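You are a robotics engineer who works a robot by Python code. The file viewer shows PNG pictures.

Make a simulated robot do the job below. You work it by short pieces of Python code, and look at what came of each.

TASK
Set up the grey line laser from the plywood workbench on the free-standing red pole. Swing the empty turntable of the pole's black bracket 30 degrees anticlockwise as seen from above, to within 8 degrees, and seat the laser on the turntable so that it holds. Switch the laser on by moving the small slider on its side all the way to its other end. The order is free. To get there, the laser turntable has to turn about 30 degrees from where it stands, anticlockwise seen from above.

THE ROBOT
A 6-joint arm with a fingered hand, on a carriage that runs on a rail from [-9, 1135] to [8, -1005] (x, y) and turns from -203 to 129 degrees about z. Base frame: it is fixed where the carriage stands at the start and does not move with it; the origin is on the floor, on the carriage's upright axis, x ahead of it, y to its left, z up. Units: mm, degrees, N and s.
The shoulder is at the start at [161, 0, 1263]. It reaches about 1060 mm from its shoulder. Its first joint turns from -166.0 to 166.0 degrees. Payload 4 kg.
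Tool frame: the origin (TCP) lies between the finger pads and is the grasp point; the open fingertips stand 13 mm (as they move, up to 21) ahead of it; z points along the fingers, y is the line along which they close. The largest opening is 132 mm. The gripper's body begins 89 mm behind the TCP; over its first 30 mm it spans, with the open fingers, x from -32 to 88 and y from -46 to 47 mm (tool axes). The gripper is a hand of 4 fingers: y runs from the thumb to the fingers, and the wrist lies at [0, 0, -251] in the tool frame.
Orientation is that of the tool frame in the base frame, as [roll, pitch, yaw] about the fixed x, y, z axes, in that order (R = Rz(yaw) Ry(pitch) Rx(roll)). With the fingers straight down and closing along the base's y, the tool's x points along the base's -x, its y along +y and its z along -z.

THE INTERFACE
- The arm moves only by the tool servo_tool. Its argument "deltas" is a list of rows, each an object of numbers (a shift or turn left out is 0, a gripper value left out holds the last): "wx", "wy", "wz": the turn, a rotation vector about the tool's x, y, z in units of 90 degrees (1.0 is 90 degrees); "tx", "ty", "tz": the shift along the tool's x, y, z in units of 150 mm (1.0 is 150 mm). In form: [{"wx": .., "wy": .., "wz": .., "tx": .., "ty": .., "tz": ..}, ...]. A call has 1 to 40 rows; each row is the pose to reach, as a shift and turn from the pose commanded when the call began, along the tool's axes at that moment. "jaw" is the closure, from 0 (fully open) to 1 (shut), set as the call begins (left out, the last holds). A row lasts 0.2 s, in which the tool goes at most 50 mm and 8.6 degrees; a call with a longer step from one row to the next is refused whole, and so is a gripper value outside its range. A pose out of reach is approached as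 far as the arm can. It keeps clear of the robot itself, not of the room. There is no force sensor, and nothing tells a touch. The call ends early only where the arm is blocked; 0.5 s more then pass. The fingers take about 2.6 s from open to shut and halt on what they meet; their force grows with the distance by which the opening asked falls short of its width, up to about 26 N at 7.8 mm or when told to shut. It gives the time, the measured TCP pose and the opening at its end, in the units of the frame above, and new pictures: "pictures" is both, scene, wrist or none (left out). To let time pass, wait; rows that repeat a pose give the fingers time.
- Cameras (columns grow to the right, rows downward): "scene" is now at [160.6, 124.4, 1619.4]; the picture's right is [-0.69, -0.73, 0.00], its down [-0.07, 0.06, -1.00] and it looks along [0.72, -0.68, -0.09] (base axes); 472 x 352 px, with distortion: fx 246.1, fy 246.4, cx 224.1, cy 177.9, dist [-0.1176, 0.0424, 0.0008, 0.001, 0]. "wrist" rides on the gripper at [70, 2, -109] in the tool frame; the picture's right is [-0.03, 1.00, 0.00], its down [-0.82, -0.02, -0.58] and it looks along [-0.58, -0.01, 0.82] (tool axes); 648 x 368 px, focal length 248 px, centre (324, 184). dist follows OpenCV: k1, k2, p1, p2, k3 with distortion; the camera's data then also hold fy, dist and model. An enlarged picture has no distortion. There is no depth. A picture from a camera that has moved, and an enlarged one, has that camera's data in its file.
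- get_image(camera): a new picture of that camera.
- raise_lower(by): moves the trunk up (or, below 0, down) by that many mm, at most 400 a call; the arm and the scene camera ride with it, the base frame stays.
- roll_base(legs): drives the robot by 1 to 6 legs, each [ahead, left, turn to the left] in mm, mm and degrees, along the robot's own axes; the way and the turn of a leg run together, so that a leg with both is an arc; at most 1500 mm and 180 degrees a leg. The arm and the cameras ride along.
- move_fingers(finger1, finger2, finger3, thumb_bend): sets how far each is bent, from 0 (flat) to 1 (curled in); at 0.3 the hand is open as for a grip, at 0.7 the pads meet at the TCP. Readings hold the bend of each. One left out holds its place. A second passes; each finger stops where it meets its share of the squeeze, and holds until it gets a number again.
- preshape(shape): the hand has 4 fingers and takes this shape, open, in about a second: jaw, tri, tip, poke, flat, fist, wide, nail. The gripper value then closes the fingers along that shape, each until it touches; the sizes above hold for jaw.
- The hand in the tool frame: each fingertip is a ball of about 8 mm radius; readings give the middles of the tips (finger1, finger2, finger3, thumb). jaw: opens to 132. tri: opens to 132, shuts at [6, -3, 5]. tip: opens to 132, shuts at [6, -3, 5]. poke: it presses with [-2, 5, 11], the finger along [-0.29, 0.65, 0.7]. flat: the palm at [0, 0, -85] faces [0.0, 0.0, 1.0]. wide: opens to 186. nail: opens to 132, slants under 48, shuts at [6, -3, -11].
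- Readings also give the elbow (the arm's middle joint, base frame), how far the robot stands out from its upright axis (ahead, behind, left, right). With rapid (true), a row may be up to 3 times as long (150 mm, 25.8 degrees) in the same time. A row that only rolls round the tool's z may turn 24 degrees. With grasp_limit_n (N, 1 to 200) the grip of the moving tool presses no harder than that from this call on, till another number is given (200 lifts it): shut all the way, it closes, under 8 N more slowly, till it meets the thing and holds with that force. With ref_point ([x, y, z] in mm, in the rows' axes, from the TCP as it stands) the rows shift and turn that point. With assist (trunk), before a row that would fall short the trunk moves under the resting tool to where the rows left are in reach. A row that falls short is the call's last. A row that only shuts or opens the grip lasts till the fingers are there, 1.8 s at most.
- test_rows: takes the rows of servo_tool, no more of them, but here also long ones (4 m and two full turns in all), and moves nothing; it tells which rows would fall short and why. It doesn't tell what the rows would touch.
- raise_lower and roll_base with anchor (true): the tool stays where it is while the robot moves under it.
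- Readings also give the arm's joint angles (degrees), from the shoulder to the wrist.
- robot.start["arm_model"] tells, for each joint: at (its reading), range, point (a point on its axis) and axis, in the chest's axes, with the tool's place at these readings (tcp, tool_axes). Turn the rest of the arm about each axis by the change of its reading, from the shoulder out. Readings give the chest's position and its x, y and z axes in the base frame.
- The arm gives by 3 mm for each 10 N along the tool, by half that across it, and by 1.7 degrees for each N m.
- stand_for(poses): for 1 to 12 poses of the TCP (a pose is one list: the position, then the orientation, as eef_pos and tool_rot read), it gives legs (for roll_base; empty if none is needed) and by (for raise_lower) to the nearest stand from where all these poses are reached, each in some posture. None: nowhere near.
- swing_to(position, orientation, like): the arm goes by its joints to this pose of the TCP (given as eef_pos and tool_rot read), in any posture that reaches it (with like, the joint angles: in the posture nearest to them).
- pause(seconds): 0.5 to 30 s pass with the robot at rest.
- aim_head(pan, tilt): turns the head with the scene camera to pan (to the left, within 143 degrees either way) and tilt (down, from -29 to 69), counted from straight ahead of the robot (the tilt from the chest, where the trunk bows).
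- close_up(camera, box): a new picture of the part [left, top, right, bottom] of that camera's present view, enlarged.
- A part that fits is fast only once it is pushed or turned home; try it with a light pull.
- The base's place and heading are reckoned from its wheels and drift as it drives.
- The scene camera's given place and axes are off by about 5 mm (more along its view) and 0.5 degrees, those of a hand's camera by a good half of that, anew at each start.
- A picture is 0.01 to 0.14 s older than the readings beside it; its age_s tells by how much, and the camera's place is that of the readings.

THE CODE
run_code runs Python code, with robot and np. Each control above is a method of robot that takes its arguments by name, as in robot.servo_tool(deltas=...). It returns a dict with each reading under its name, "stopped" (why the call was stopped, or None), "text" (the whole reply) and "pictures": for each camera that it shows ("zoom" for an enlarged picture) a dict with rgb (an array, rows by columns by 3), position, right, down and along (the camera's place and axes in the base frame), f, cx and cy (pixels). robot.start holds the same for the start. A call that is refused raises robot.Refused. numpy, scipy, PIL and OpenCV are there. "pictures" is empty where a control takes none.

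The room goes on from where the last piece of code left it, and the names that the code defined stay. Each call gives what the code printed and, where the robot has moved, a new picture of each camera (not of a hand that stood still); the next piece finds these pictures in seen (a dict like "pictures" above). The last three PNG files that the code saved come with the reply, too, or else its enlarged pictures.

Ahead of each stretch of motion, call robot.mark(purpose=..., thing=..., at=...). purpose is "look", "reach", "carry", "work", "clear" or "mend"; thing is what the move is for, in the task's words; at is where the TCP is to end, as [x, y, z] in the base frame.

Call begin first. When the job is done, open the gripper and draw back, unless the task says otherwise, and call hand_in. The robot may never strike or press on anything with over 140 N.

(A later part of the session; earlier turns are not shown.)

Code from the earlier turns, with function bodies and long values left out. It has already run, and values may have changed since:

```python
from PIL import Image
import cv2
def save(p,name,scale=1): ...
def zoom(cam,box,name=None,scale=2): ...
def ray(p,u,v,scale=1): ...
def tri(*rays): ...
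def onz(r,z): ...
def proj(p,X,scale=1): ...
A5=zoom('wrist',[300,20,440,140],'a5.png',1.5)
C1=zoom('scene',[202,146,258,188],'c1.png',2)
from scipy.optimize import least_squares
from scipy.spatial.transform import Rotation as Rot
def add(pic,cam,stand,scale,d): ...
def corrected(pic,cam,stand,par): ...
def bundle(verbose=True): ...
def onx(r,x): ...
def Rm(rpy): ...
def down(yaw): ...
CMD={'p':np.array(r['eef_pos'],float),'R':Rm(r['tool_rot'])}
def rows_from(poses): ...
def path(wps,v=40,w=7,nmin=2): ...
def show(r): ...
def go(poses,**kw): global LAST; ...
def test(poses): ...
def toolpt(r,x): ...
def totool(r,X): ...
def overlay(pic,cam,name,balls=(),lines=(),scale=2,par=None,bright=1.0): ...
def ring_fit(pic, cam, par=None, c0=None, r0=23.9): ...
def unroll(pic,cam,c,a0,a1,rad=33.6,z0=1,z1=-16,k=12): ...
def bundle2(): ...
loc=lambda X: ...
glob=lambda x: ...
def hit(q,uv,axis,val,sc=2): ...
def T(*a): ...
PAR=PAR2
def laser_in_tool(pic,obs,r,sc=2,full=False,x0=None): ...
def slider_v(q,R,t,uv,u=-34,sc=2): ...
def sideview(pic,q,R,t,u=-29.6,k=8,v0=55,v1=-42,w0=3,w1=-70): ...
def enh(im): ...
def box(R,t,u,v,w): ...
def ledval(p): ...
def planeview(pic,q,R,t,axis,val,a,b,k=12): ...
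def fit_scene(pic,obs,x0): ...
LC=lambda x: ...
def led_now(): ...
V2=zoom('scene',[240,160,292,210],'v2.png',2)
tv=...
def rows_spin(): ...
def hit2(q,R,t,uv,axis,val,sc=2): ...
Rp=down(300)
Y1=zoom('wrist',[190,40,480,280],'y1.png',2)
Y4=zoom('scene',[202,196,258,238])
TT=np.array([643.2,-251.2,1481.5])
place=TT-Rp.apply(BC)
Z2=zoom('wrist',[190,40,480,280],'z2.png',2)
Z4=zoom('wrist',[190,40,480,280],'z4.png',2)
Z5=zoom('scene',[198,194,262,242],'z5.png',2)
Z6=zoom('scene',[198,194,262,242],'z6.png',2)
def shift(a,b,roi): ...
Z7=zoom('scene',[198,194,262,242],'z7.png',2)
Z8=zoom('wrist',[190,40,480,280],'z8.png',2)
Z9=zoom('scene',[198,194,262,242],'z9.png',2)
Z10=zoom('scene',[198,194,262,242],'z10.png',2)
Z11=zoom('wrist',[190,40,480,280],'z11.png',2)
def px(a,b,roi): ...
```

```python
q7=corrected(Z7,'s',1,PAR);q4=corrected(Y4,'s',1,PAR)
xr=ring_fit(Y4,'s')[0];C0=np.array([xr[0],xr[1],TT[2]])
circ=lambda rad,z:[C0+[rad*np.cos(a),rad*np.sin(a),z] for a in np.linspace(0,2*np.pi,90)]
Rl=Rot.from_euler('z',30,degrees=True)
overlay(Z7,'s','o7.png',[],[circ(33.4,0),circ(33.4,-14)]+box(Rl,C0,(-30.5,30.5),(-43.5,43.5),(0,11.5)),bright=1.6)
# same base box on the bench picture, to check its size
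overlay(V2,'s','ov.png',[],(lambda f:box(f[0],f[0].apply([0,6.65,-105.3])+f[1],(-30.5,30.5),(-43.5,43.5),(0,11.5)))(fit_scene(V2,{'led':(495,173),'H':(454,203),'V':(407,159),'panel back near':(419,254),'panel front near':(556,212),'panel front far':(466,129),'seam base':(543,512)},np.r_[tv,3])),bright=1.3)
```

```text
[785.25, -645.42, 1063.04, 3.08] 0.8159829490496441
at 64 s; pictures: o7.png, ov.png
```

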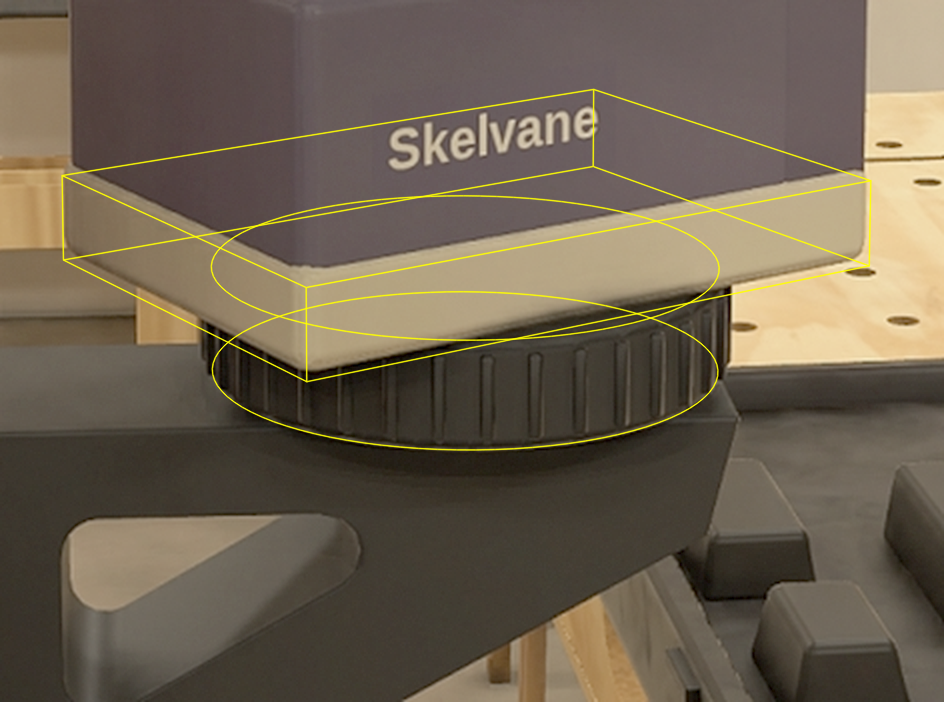

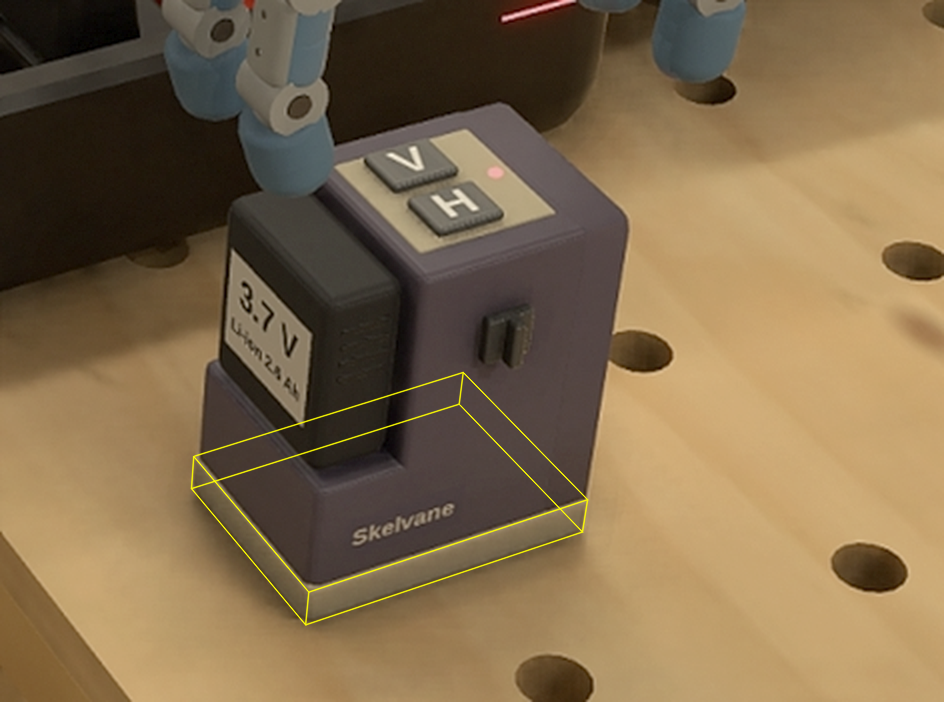

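```python
pl_=place+[-0.7,-0.2,0]
r=go(path([(np.r_[pl_[:2],1540.3],Rp)],v=3))
Z12=zoom('scene',[198,194,262,242],'z12.png',2)
Z13=zoom('wrist',[190,40,480,280],'z13.png',2)
def report(Zs,Zw):
    print('text',shift(Z7,Zs,(187,42,307,90)),'front',shift(Z7,Zs,(400,75,445,135)),'back',shift(Z7,Zs,(125,120,185,190)),'bracket',shift(Z7,Zs,(25,250,190,310)),'ribs',shift(Z7,Zs,(210,178,340,222)))
    if Zw: print('in hand: label',px(Y1,Zw,(272,52,332,73)),'led',px(Y1,Zw,(287,222,317,252)),'H',px(Y1,Zw,(318,280,368,315)))
report(Z12,Z13)
```

```text
{'clock': 65.2, 'eef_pos': [646.4, -258.4, 1546.2], 'tool_rot': [-179.7, 0.1, -60.2], 'opening': 55.2, 'bend': [0.54, 0.54, 0.53, 0.53], 'fingertips': [[18.1, 34.3, 6.0], [-18.8, 34.9, 5.2], [-17.8, -35.9, 4.4], [19.4, -34.9, 4.7]], 'joint angles': [-15.9, 15.2, 0.0, 59.7, 0.2, 104.9, 166.2], 'trunk travel left (down, up)': [-577.0, 51.0], 'stopped': None}
cmd [ 647.5 -257.7 1540.3] [180.   0. -60.]
text ([0.07, 0.07], 0.99) front ([0.27, 0.13], 0.99) back ([-0.07, 0.13], 1.0) bracket ([-0.2, 0.07], 1.0) ribs ([-0.2, 0.07], 0.93)
in hand: label [0.5, 1.125] led [-1.375, -0.75] H [-1.0, 0.5]
at 65 s; pictures: scene, wrist, z12.png, z13.png
```

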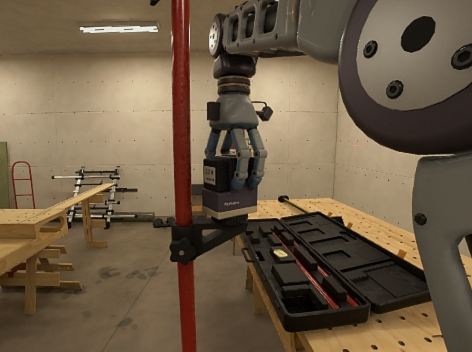

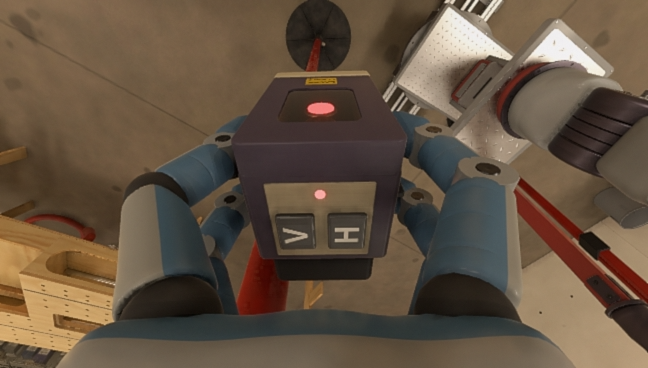

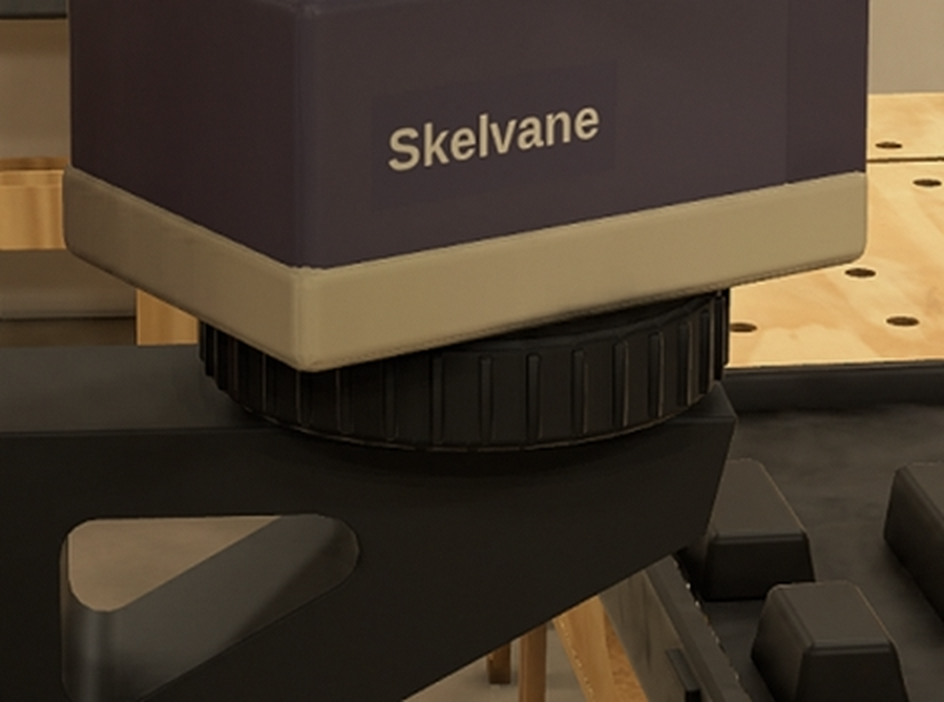

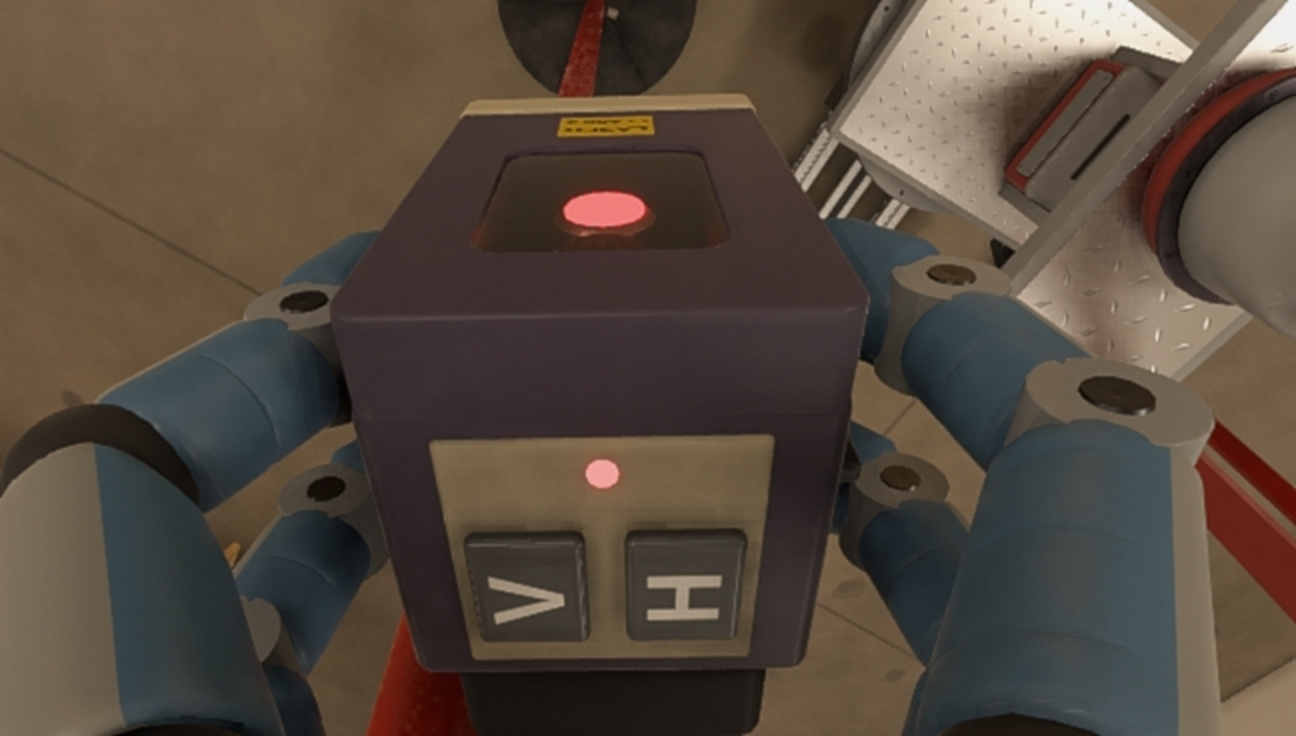

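```python
for z in (1546.0,1547.6):
    r=go(path([(np.r_[pl_[:2],z],Rp)],v=2),pictures='none')
    Zs=zoom('scene',[198,194,262,242],'zs%d.png'%int(z),2);Zw=zoom('wrist',[190,40,480,280])
    report(Zs,Zw)
    if shift(Z7,Zs,(187,42,307,90))[0][1]<-0.6: break
```

```text
{'clock': 66.0, 'eef_pos': [646.4, -258.3, 1546.7], 'tool_rot': [179.9, 0.2, -60.1], 'opening': 55.1, 'bend': [0.53, 0.54, 0.53, 0.53], 'fingertips': [[17.9, 35.9, 5.4], [-18.2, 36.3, 5.5], [-18.1, -34.4, 4.1], [19.4, -34.9, 4.7]], 'joint angles': [-15.9, 15.4, 0.0, 59.4, 0.3, 105.3, 166.2], 'trunk travel left (down, up)': [-577.0, 51.0], 'stopped': None}
cmd [ 647.5 -257.7 1546. ] [180.   0. -60.]
text ([0.2, -0.07], 0.99) front ([0.4, 0.07], 0.99) back ([0.07, 0.07], 1.0) bracket ([-0.13, -0.07], 1.0) ribs ([-0.13, -0.07], 0.91)
in hand: label [0.625, 0.875] led [0.0, -1.375] H [0.125, -0.625]
{'clock': 66.5, 'eef_pos': [646.6, -258.4, 1547.3], 'tool_rot': [179.9, 0.2, -60.1], 'opening': 55.1, 'bend': [0.53, 0.53, 0.54, 0.53], 'fingertips': [[17.9, 35.9, 5.4], [-18.2, 36.3, 5.5], [-18.1, -34.4, 4.1], [19.4, -34.9, 4.7]], 'joint angles': [-15.9, 15.4, 0.0, 59.3, 0.3, 105.4, 166.2], 'trunk travel left (down, up)': [-577.0, 51.0], 'stopped': None}
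cmd [ 647.5 -257.7 1547.6] [180.   0. -60.]
text ([0.2, -0.07], 0.99) front ([0.4, 0.0], 0.99) back ([0.07, 0.07], 1.0) bracket ([-0.13, -0.07], 1.0) ribs ([-0.13, -0.07], 0.91)
in hand: label [0.5, 0.875] led [0.125, -1.625] H [0.25, -0.875]
at 67 s; pictures: scene, wrist, zs1546.png, zs1547.png
```

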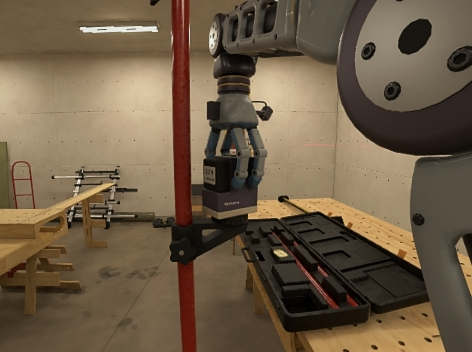

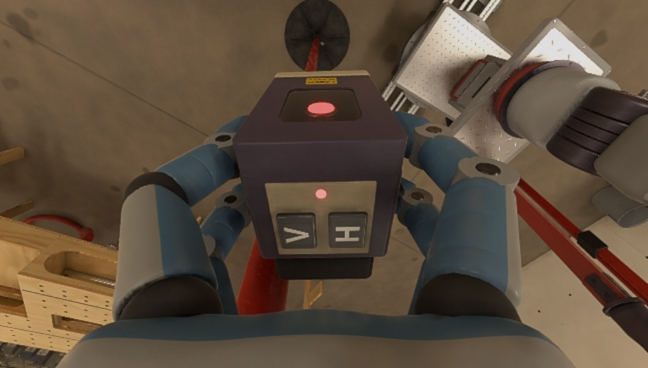

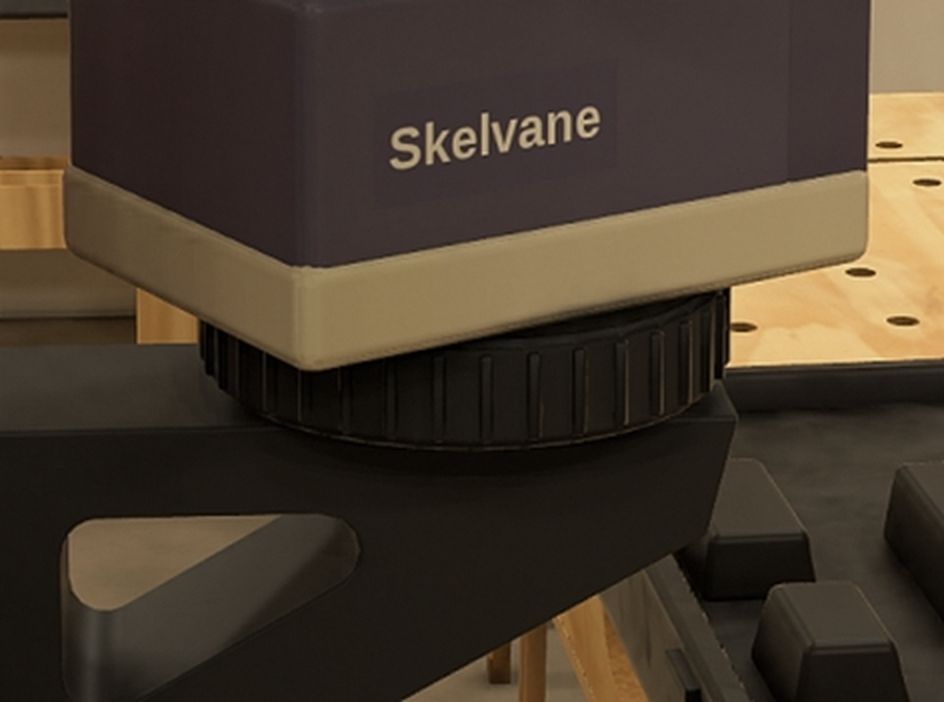

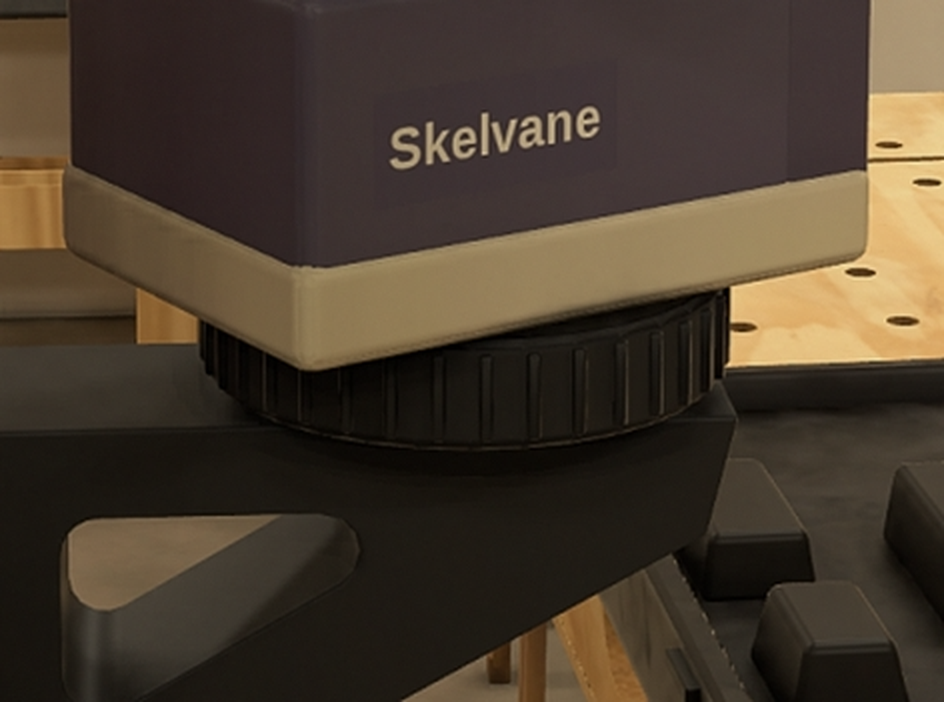

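```python
for z in (1548.2,1548.7):
    r=go([(np.r_[pl_[:2],z],Rp)]*2,pictures='none')
    Zs=zoom('scene',[198,194,262,242],'zs%d.png'%int(z*10),2);Zw=zoom('wrist',[190,40,480,280])
    report(Zs,Zw)
    if shift(Z7,Zs,(187,42,307,90))[0][1]<-0.35: break
```

```text
{'clock': 67.0, 'eef_pos': [646.8, -258.5, 1547.4], 'tool_rot': [179.8, 0.2, -60.1], 'opening': 55.1, 'bend': [0.53, 0.53, 0.54, 0.53], 'fingertips': [[17.9, 35.9, 5.4], [-18.2, 36.3, 5.5], [-18.1, -34.4, 4.1], [19.4, -34.9, 4.7]], 'joint angles': [-15.9, 15.5, 0.0, 59.2, 0.3, 105.4, 166.2], 'trunk travel left (down, up)': [-577.0, 51.0], 'stopped': None}
cmd [ 647.5 -257.7 1548.2] [-180.    0.  -60.]
text ([0.27, -0.07], 0.99) front ([0.4, 0.0], 0.99) back ([0.2, 0.0], 1.0) bracket ([-0.07, -0.07], 1.0) ribs ([-0.07, -0.13], 0.92)
in hand: label [0.625, 0.75] led [0.375, -1.875] H [0.5, -1.125]
{'clock': 67.5, 'eef_pos': [648.1, -259.0, 1547.1], 'tool_rot': [179.8, 0.2, -60.1], 'opening': 55.1, 'bend': [0.53, 0.53, 0.54, 0.53], 'fingertips': [[17.9, 35.9, 5.4], [-18.2, 36.3, 5.5], [-18.1, -34.4, 4.1], [17.6, -35.0, 4.7]], 'joint angles': [-15.9, 15.6, 0.0, 59.1, 0.3, 105.5, 166.1], 'trunk travel left (down, up)': [-577.0, 51.0], 'stopped': None}
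cmd [ 647.5 -257.7 1548.7] [-180.    0.  -60.]
text ([0.74, -0.4], 0.99) front ([0.61, -0.2], 0.97) back ([0.67, -0.27], 1.0) bracket ([0.27, -0.34], 1.0) ribs ([0.34, -0.47], 0.92)
in hand: label [0.375, 0.75] led [0.375, -2.125] H [0.625, -1.5]
at 68 s; pictures: scene, wrist, zs15482.png, zs15487.png
```

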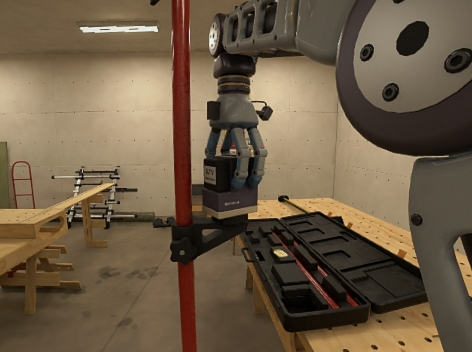

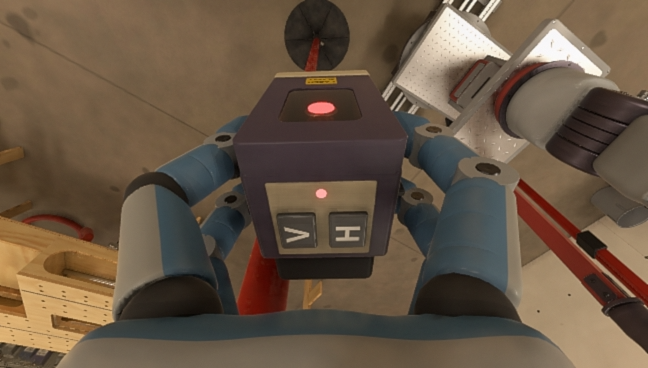

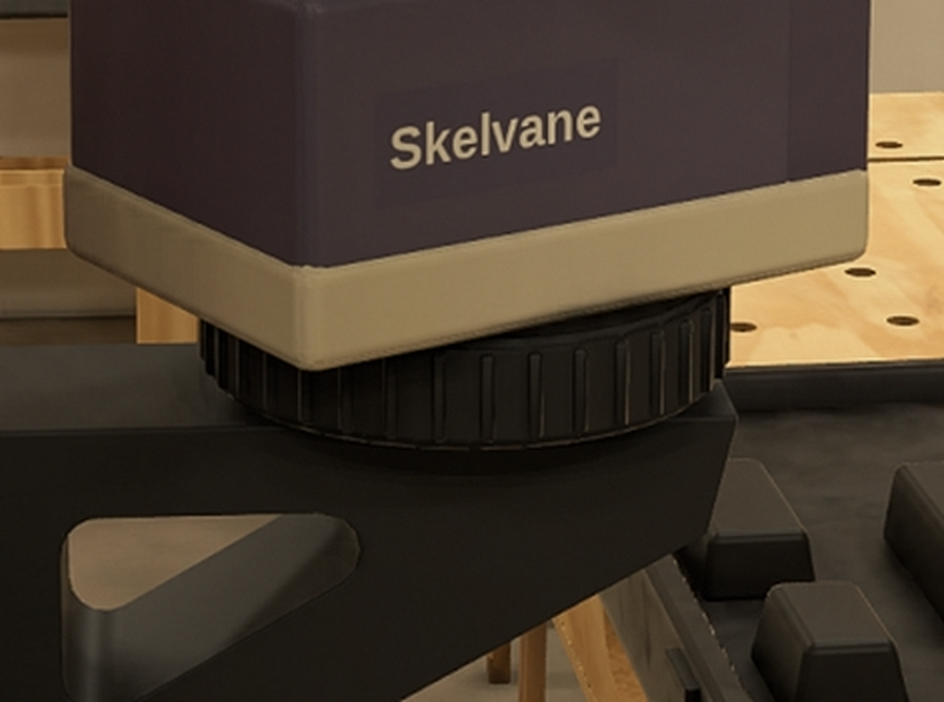

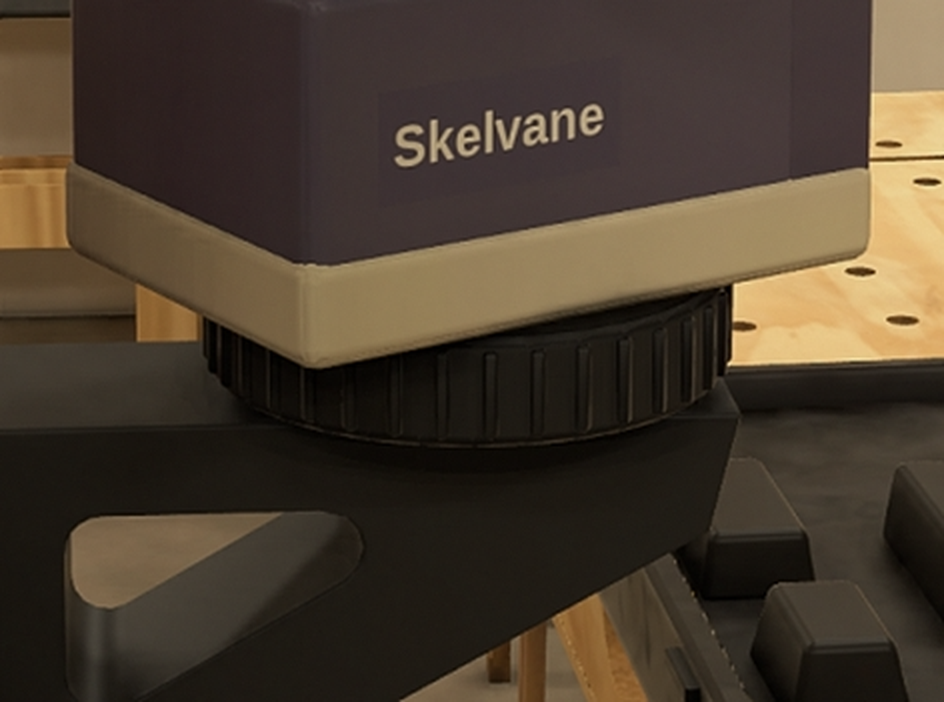

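```python
robot.mark(purpose='clear',thing='grey line laser',at=[660,-440,1545])
r=go(path([(np.r_[pl_[:2],1545.6],Rp)],v=3),pictures='none')
r=go([(CMD['p'],Rp)],jaw=0.24)
Zs=zoom('scene',[198,194,262,242],'zr.png',2);report(Zs,None)
Zw=zoom('wrist',[170,40,500,290],'zw.png',2)
p0=CMD['p'].copy();ex=Rp.apply([1,0,0])
pr=path([(p0+ex*45+[0,0,6],Rp),(p0+ex*92+[0,0,8],Rp),([672,-450,1545],Rp)],v=28)
test(pr)
for p_,_ in pr: print(Rp.inv().apply(p_-p0))
```

```text
{'clock': 68.2, 'eef_pos': [647.8, -259.1, 1546.7], 'tool_rot': [-180.0, 0.1, -60.0], 'opening': 55.1, 'bend': [0.54, 0.54, 0.54, 0.53], 'fingertips': [[17.9, 35.9, 5.4], [-18.2, 36.3, 5.5], [-18.1, -34.4, 4.1], [17.6, -35.0, 4.7]], 'joint angles': [-15.9, 15.4, 0.0, 59.4, 0.2, 105.2, 166.0], 'trunk travel left (down, up)': [-577.0, 51.0], 'stopped': None}
cmd [ 647.5 -257.7 1545.6] [-180.    0.  -60.]
{'clock': 73.4, 'eef_pos': [649.3, -258.2, 1545.9], 'tool_rot': [179.9, 0.0, -60.1], 'opening': 95.4, 'bend': [0.4, 0.4, 0.4, 0.42], 'fingertips': [[18.0, 57.6, 5.3], [-17.4, 58.2, 4.8], [-17.9, -58.3, 5.3], [17.8, -58.1, 4.3]], 'joint angles': [-16.0, 15.5, 0.0, 59.5, 0.0, 105.1, 166.2], 'trunk travel left (down, up)': [-577.0, 51.0], 'stopped': None}
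cmd [ 647.5 -257.7 1545.6] [-180.    0.  -60.]
text ([1.21, -0.34], 0.99) front ([1.01, -0.2], 0.97) back ([1.15, -0.27], 1.0) bracket ([0.67, -0.34], 1.0) ribs ([0.81, -0.47], 0.9)
10 every row is in reach
fingertips at the last pose, as now bent (base frame): [[632.0, -495.0, 1540.0], [614.0, -464.0, 1540.0], [714.0, -406.0, 1540.0], [732.0, -437.0, 1540.0]]
[ 6.  0. -1.]
[23.9  0.  -3.8]
[50.2 -0.2 -6.3]
[78.1 -3.2 -7.7]
[100.9   5.2  -7.9]
[122.1  18.3  -7.1]
[142.9  33.8  -5.4]
[162.4  52.9  -2.8]
[174.8  69.   -0.3]
[178.7  75.    0.6]
at 73 s; pictures: scene, wrist, zr.png, zw.png
```

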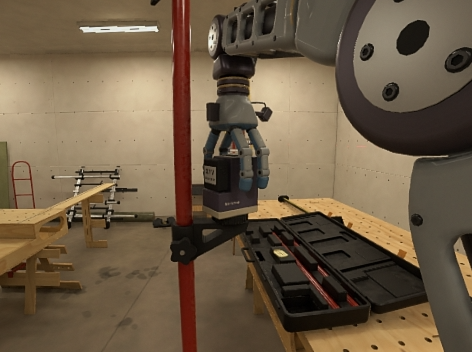

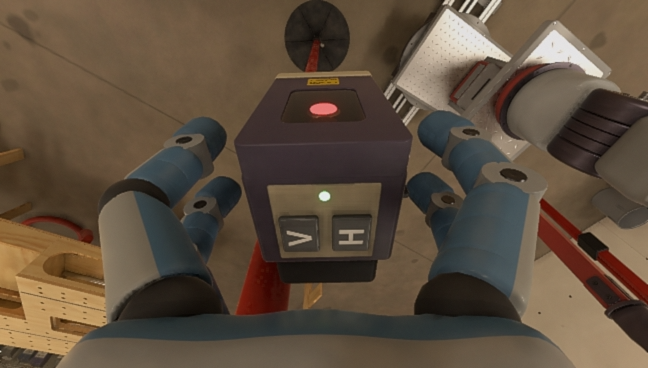

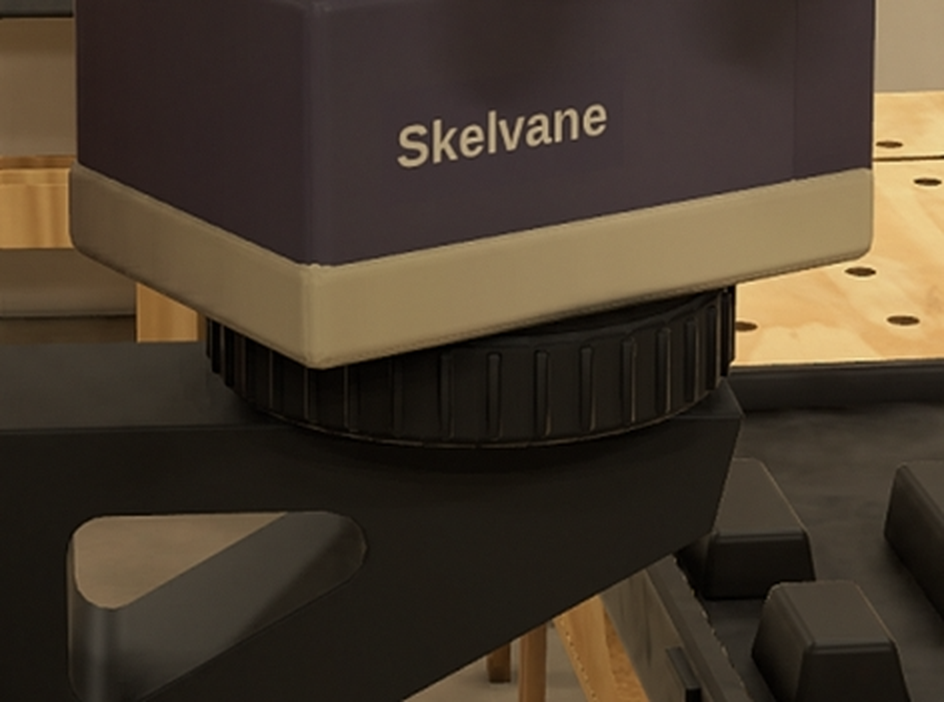

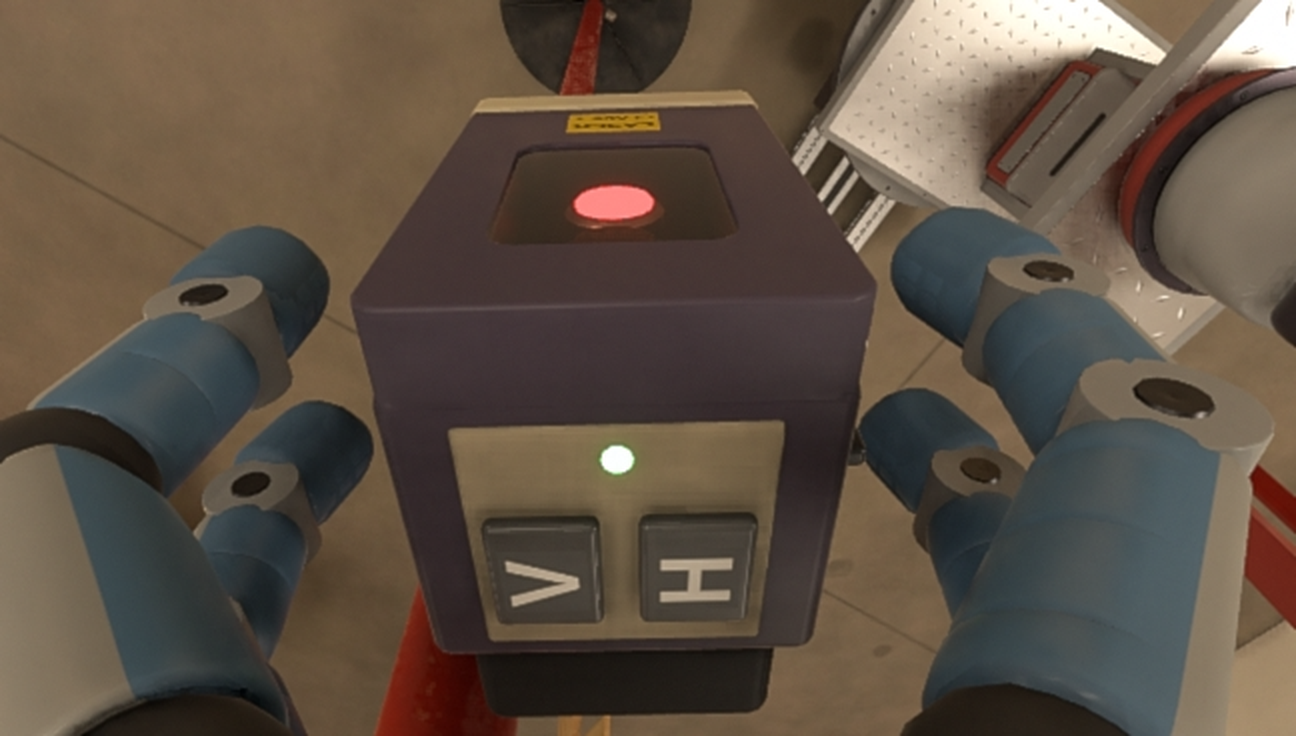

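```python
pr=path([(p0+ex*50+[0,0,6],Rp),(p0+ex*85+[0,0,7],Rp),(p0+ex*108+Rp.apply([0,6,0])+[0,0,6],Rp),([680,-440,1540],Rp)],v=28)
for p_,_ in pr: print(Rp.inv().apply(p_-p0))
test(pr)
r=go(pr)
Fa=zoom('scene',[170,140,280,250],'fa.png',2)
Fb=zoom('scene',[198,194,262,242]);report(Fb,None)
Fc=zoom('scene',[200,145,264,200],'fc.png',2)
xr=ring_fit(Y4,'s')[0];xc=ring_fit(C1,'s')[0]
Image.fromarray(np.vstack([unroll(C1,'s',np.r_[xc[:2],TT[2]],130,230,rad=34.3),unroll(Y4,'s',np.r_[xr[:2],TT[2]],130,230,rad=34.3),unroll(Fb,'s',np.r_[xr[:2],TT[2]]+[0.5,-0.9,0],130,230,rad=34.3)])).save('u.png')
```

```text
[ 5.7  0.  -1. ]
[22.8  0.  -3.5]
[47.7 -0.  -5.9]
[73.1 -0.8 -6.8]
[98.2  2.3 -6.6]
[120.3  13.2  -5. ]
[140.8  26.9  -2.3]
[159.4  43.5   1.4]
[170.7  57.7   4.5]
[174.1  63.    5.6]
10 every row is in reach
fingertips at the last pose, as now bent (base frame): [[640.0, -485.0, 1535.0], [622.0, -454.0, 1535.0], [722.0, -396.0, 1535.0], [740.0, -427.0, 1535.0]]
{'clock': 75.9, 'eef_pos': [681.0, -440.5, 1539.7], 'tool_rot': [179.9, 0.0, -60.1], 'opening': 95.4, 'bend': [0.4, 0.4, 0.4, 0.42], 'fingertips': [[18.0, 57.6, 5.3], [-17.4, 58.2, 4.8], [-17.9, -58.3, 5.3], [17.8, -58.1, 4.3]], 'joint angles': [4.7, 17.5, 0.0, 57.4, 0.0, 105.2, 145.4], 'trunk travel left (down, up)': [-577.0, 51.0], 'stopped': None}
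cmd [ 680. -440. 1540.] [-180.    0.  -60.]
text ([1.28, -0.34], 0.99) front ([1.08, -0.2], 0.96) back ([1.15, -0.27], 0.98) bracket ([0.74, -0.4], 0.99) ribs ([0.81, -0.47], 0.87)
at 76 s; pictures: scene, wrist, fa.png, fc.png, u.png
```

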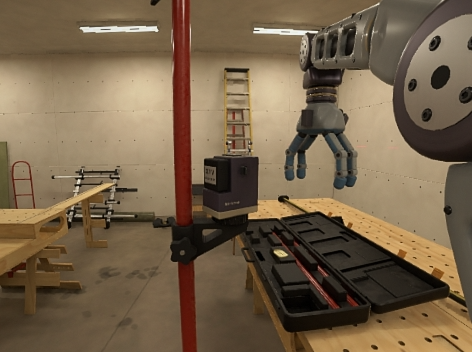

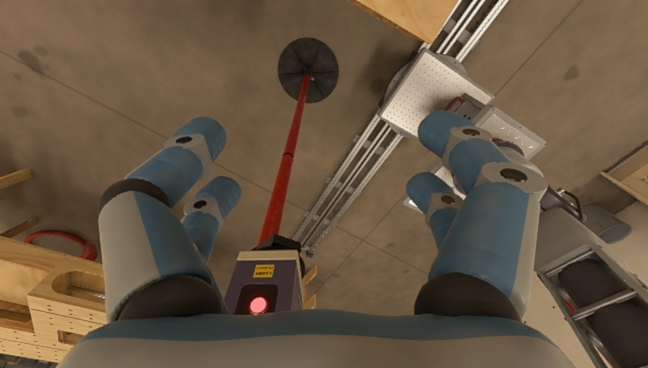

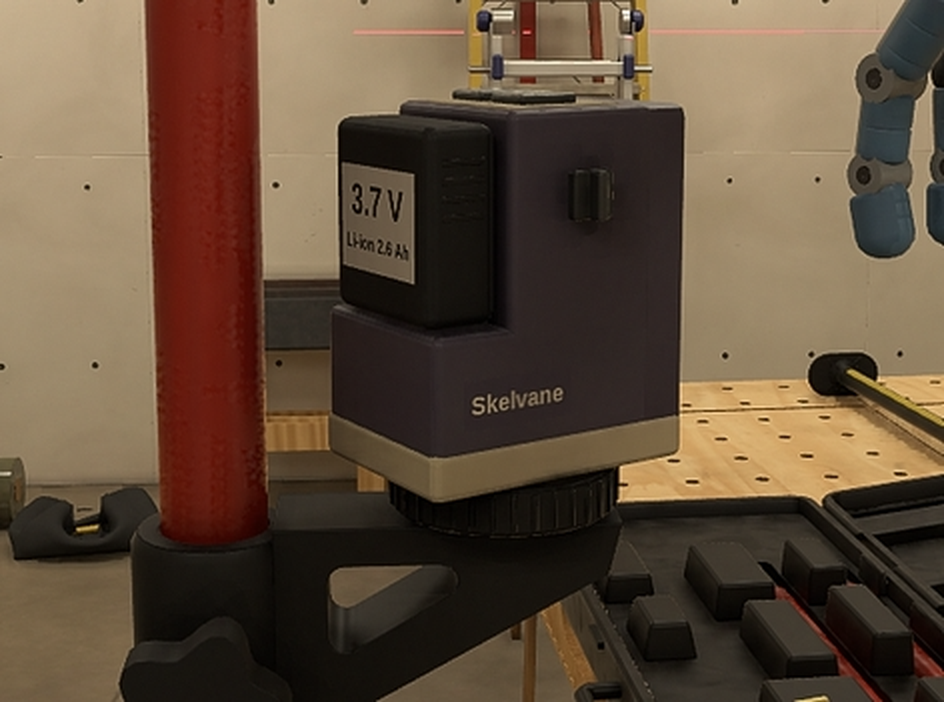

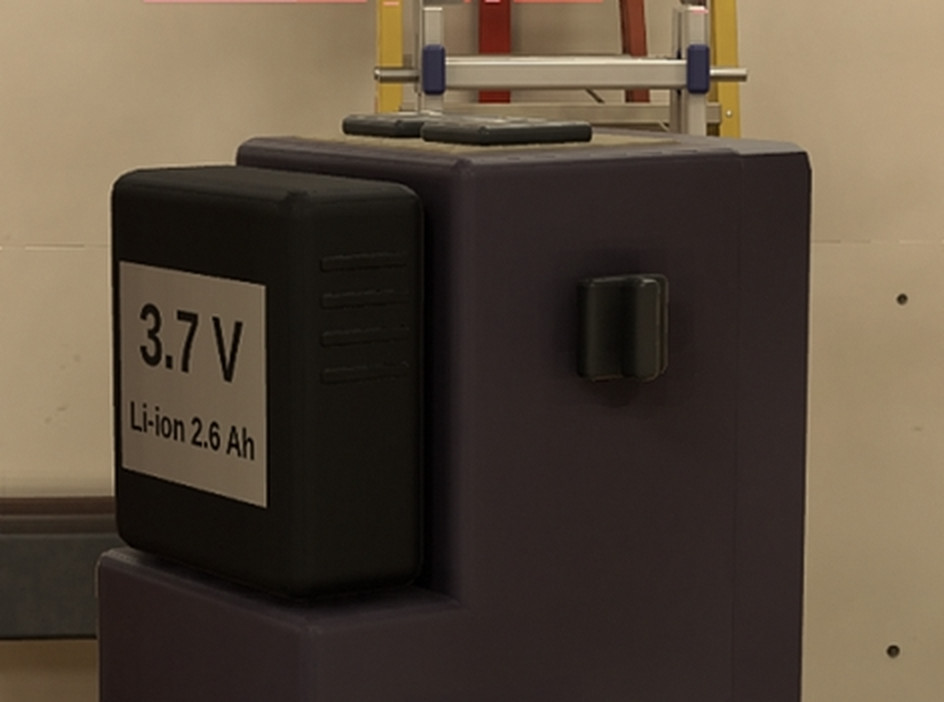

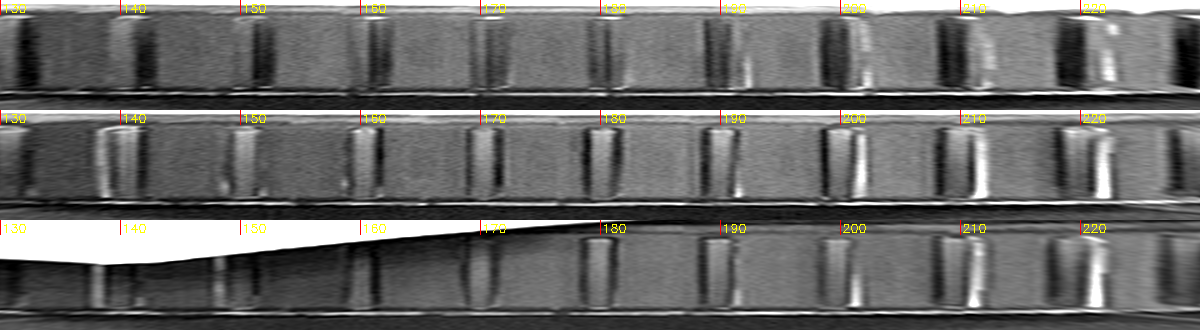

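```python
qf=corrected(Fc,'s',1,PAR)
Rf=Rot.from_euler('z',29.8,degrees=True)
def resf(x):
    t=x
    return np.r_[proj(qf,Rf.apply([-29.8,-23.4,-1.5])+t,2)-[741,156],proj(qf,Rf.apply([-29.8,25.4,-60.5])+t,2)-[462,606],proj(qf,Rf.apply([-29.3,24.5,-0.8])+t,2)-[461,161],(t[:2]-(TT-Rf.apply([0,6.65,0]))[:2])*2]
s=least_squares(resf,TT+[0,0,105]);tf=s.x;print(tf,np.round(s.fun,1))
overlay(Fc,'s','ff.png',[],box(Rf,tf,(-34,-30),(-7.1,6.5),(-17.7,-32.5))+box(Rf,tf,(-38.3,-34),(-2.3,1.7),(-18,-32)),bright=1.5)
Fd=zoom('wrist',[200,225,330,320],'fd.png',1.5)
```

```text
[ 645.9 -257.5 1587.9] [ 1.7  0.3 -3.6 -3.1  1.7  2.7 -1.1 -1. ]
at 76 s; pictures: ff.png, fd.png
```

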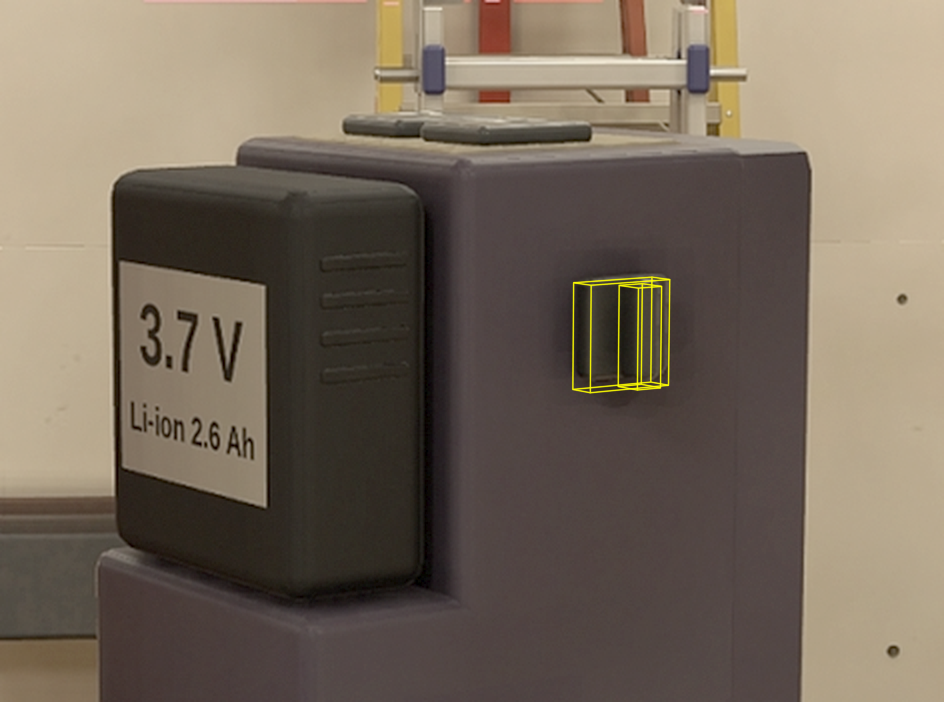

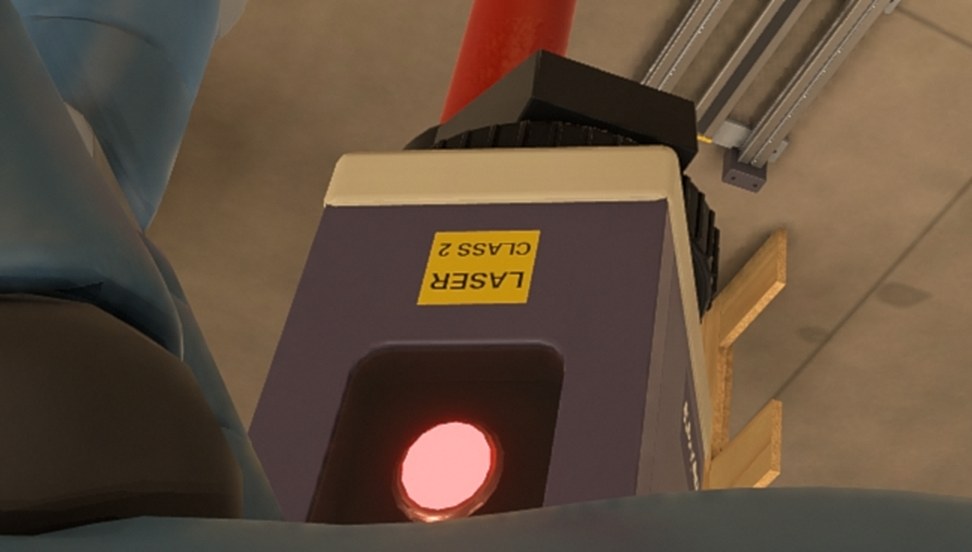

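Request:
hand_in()

```text
Handed in.
```

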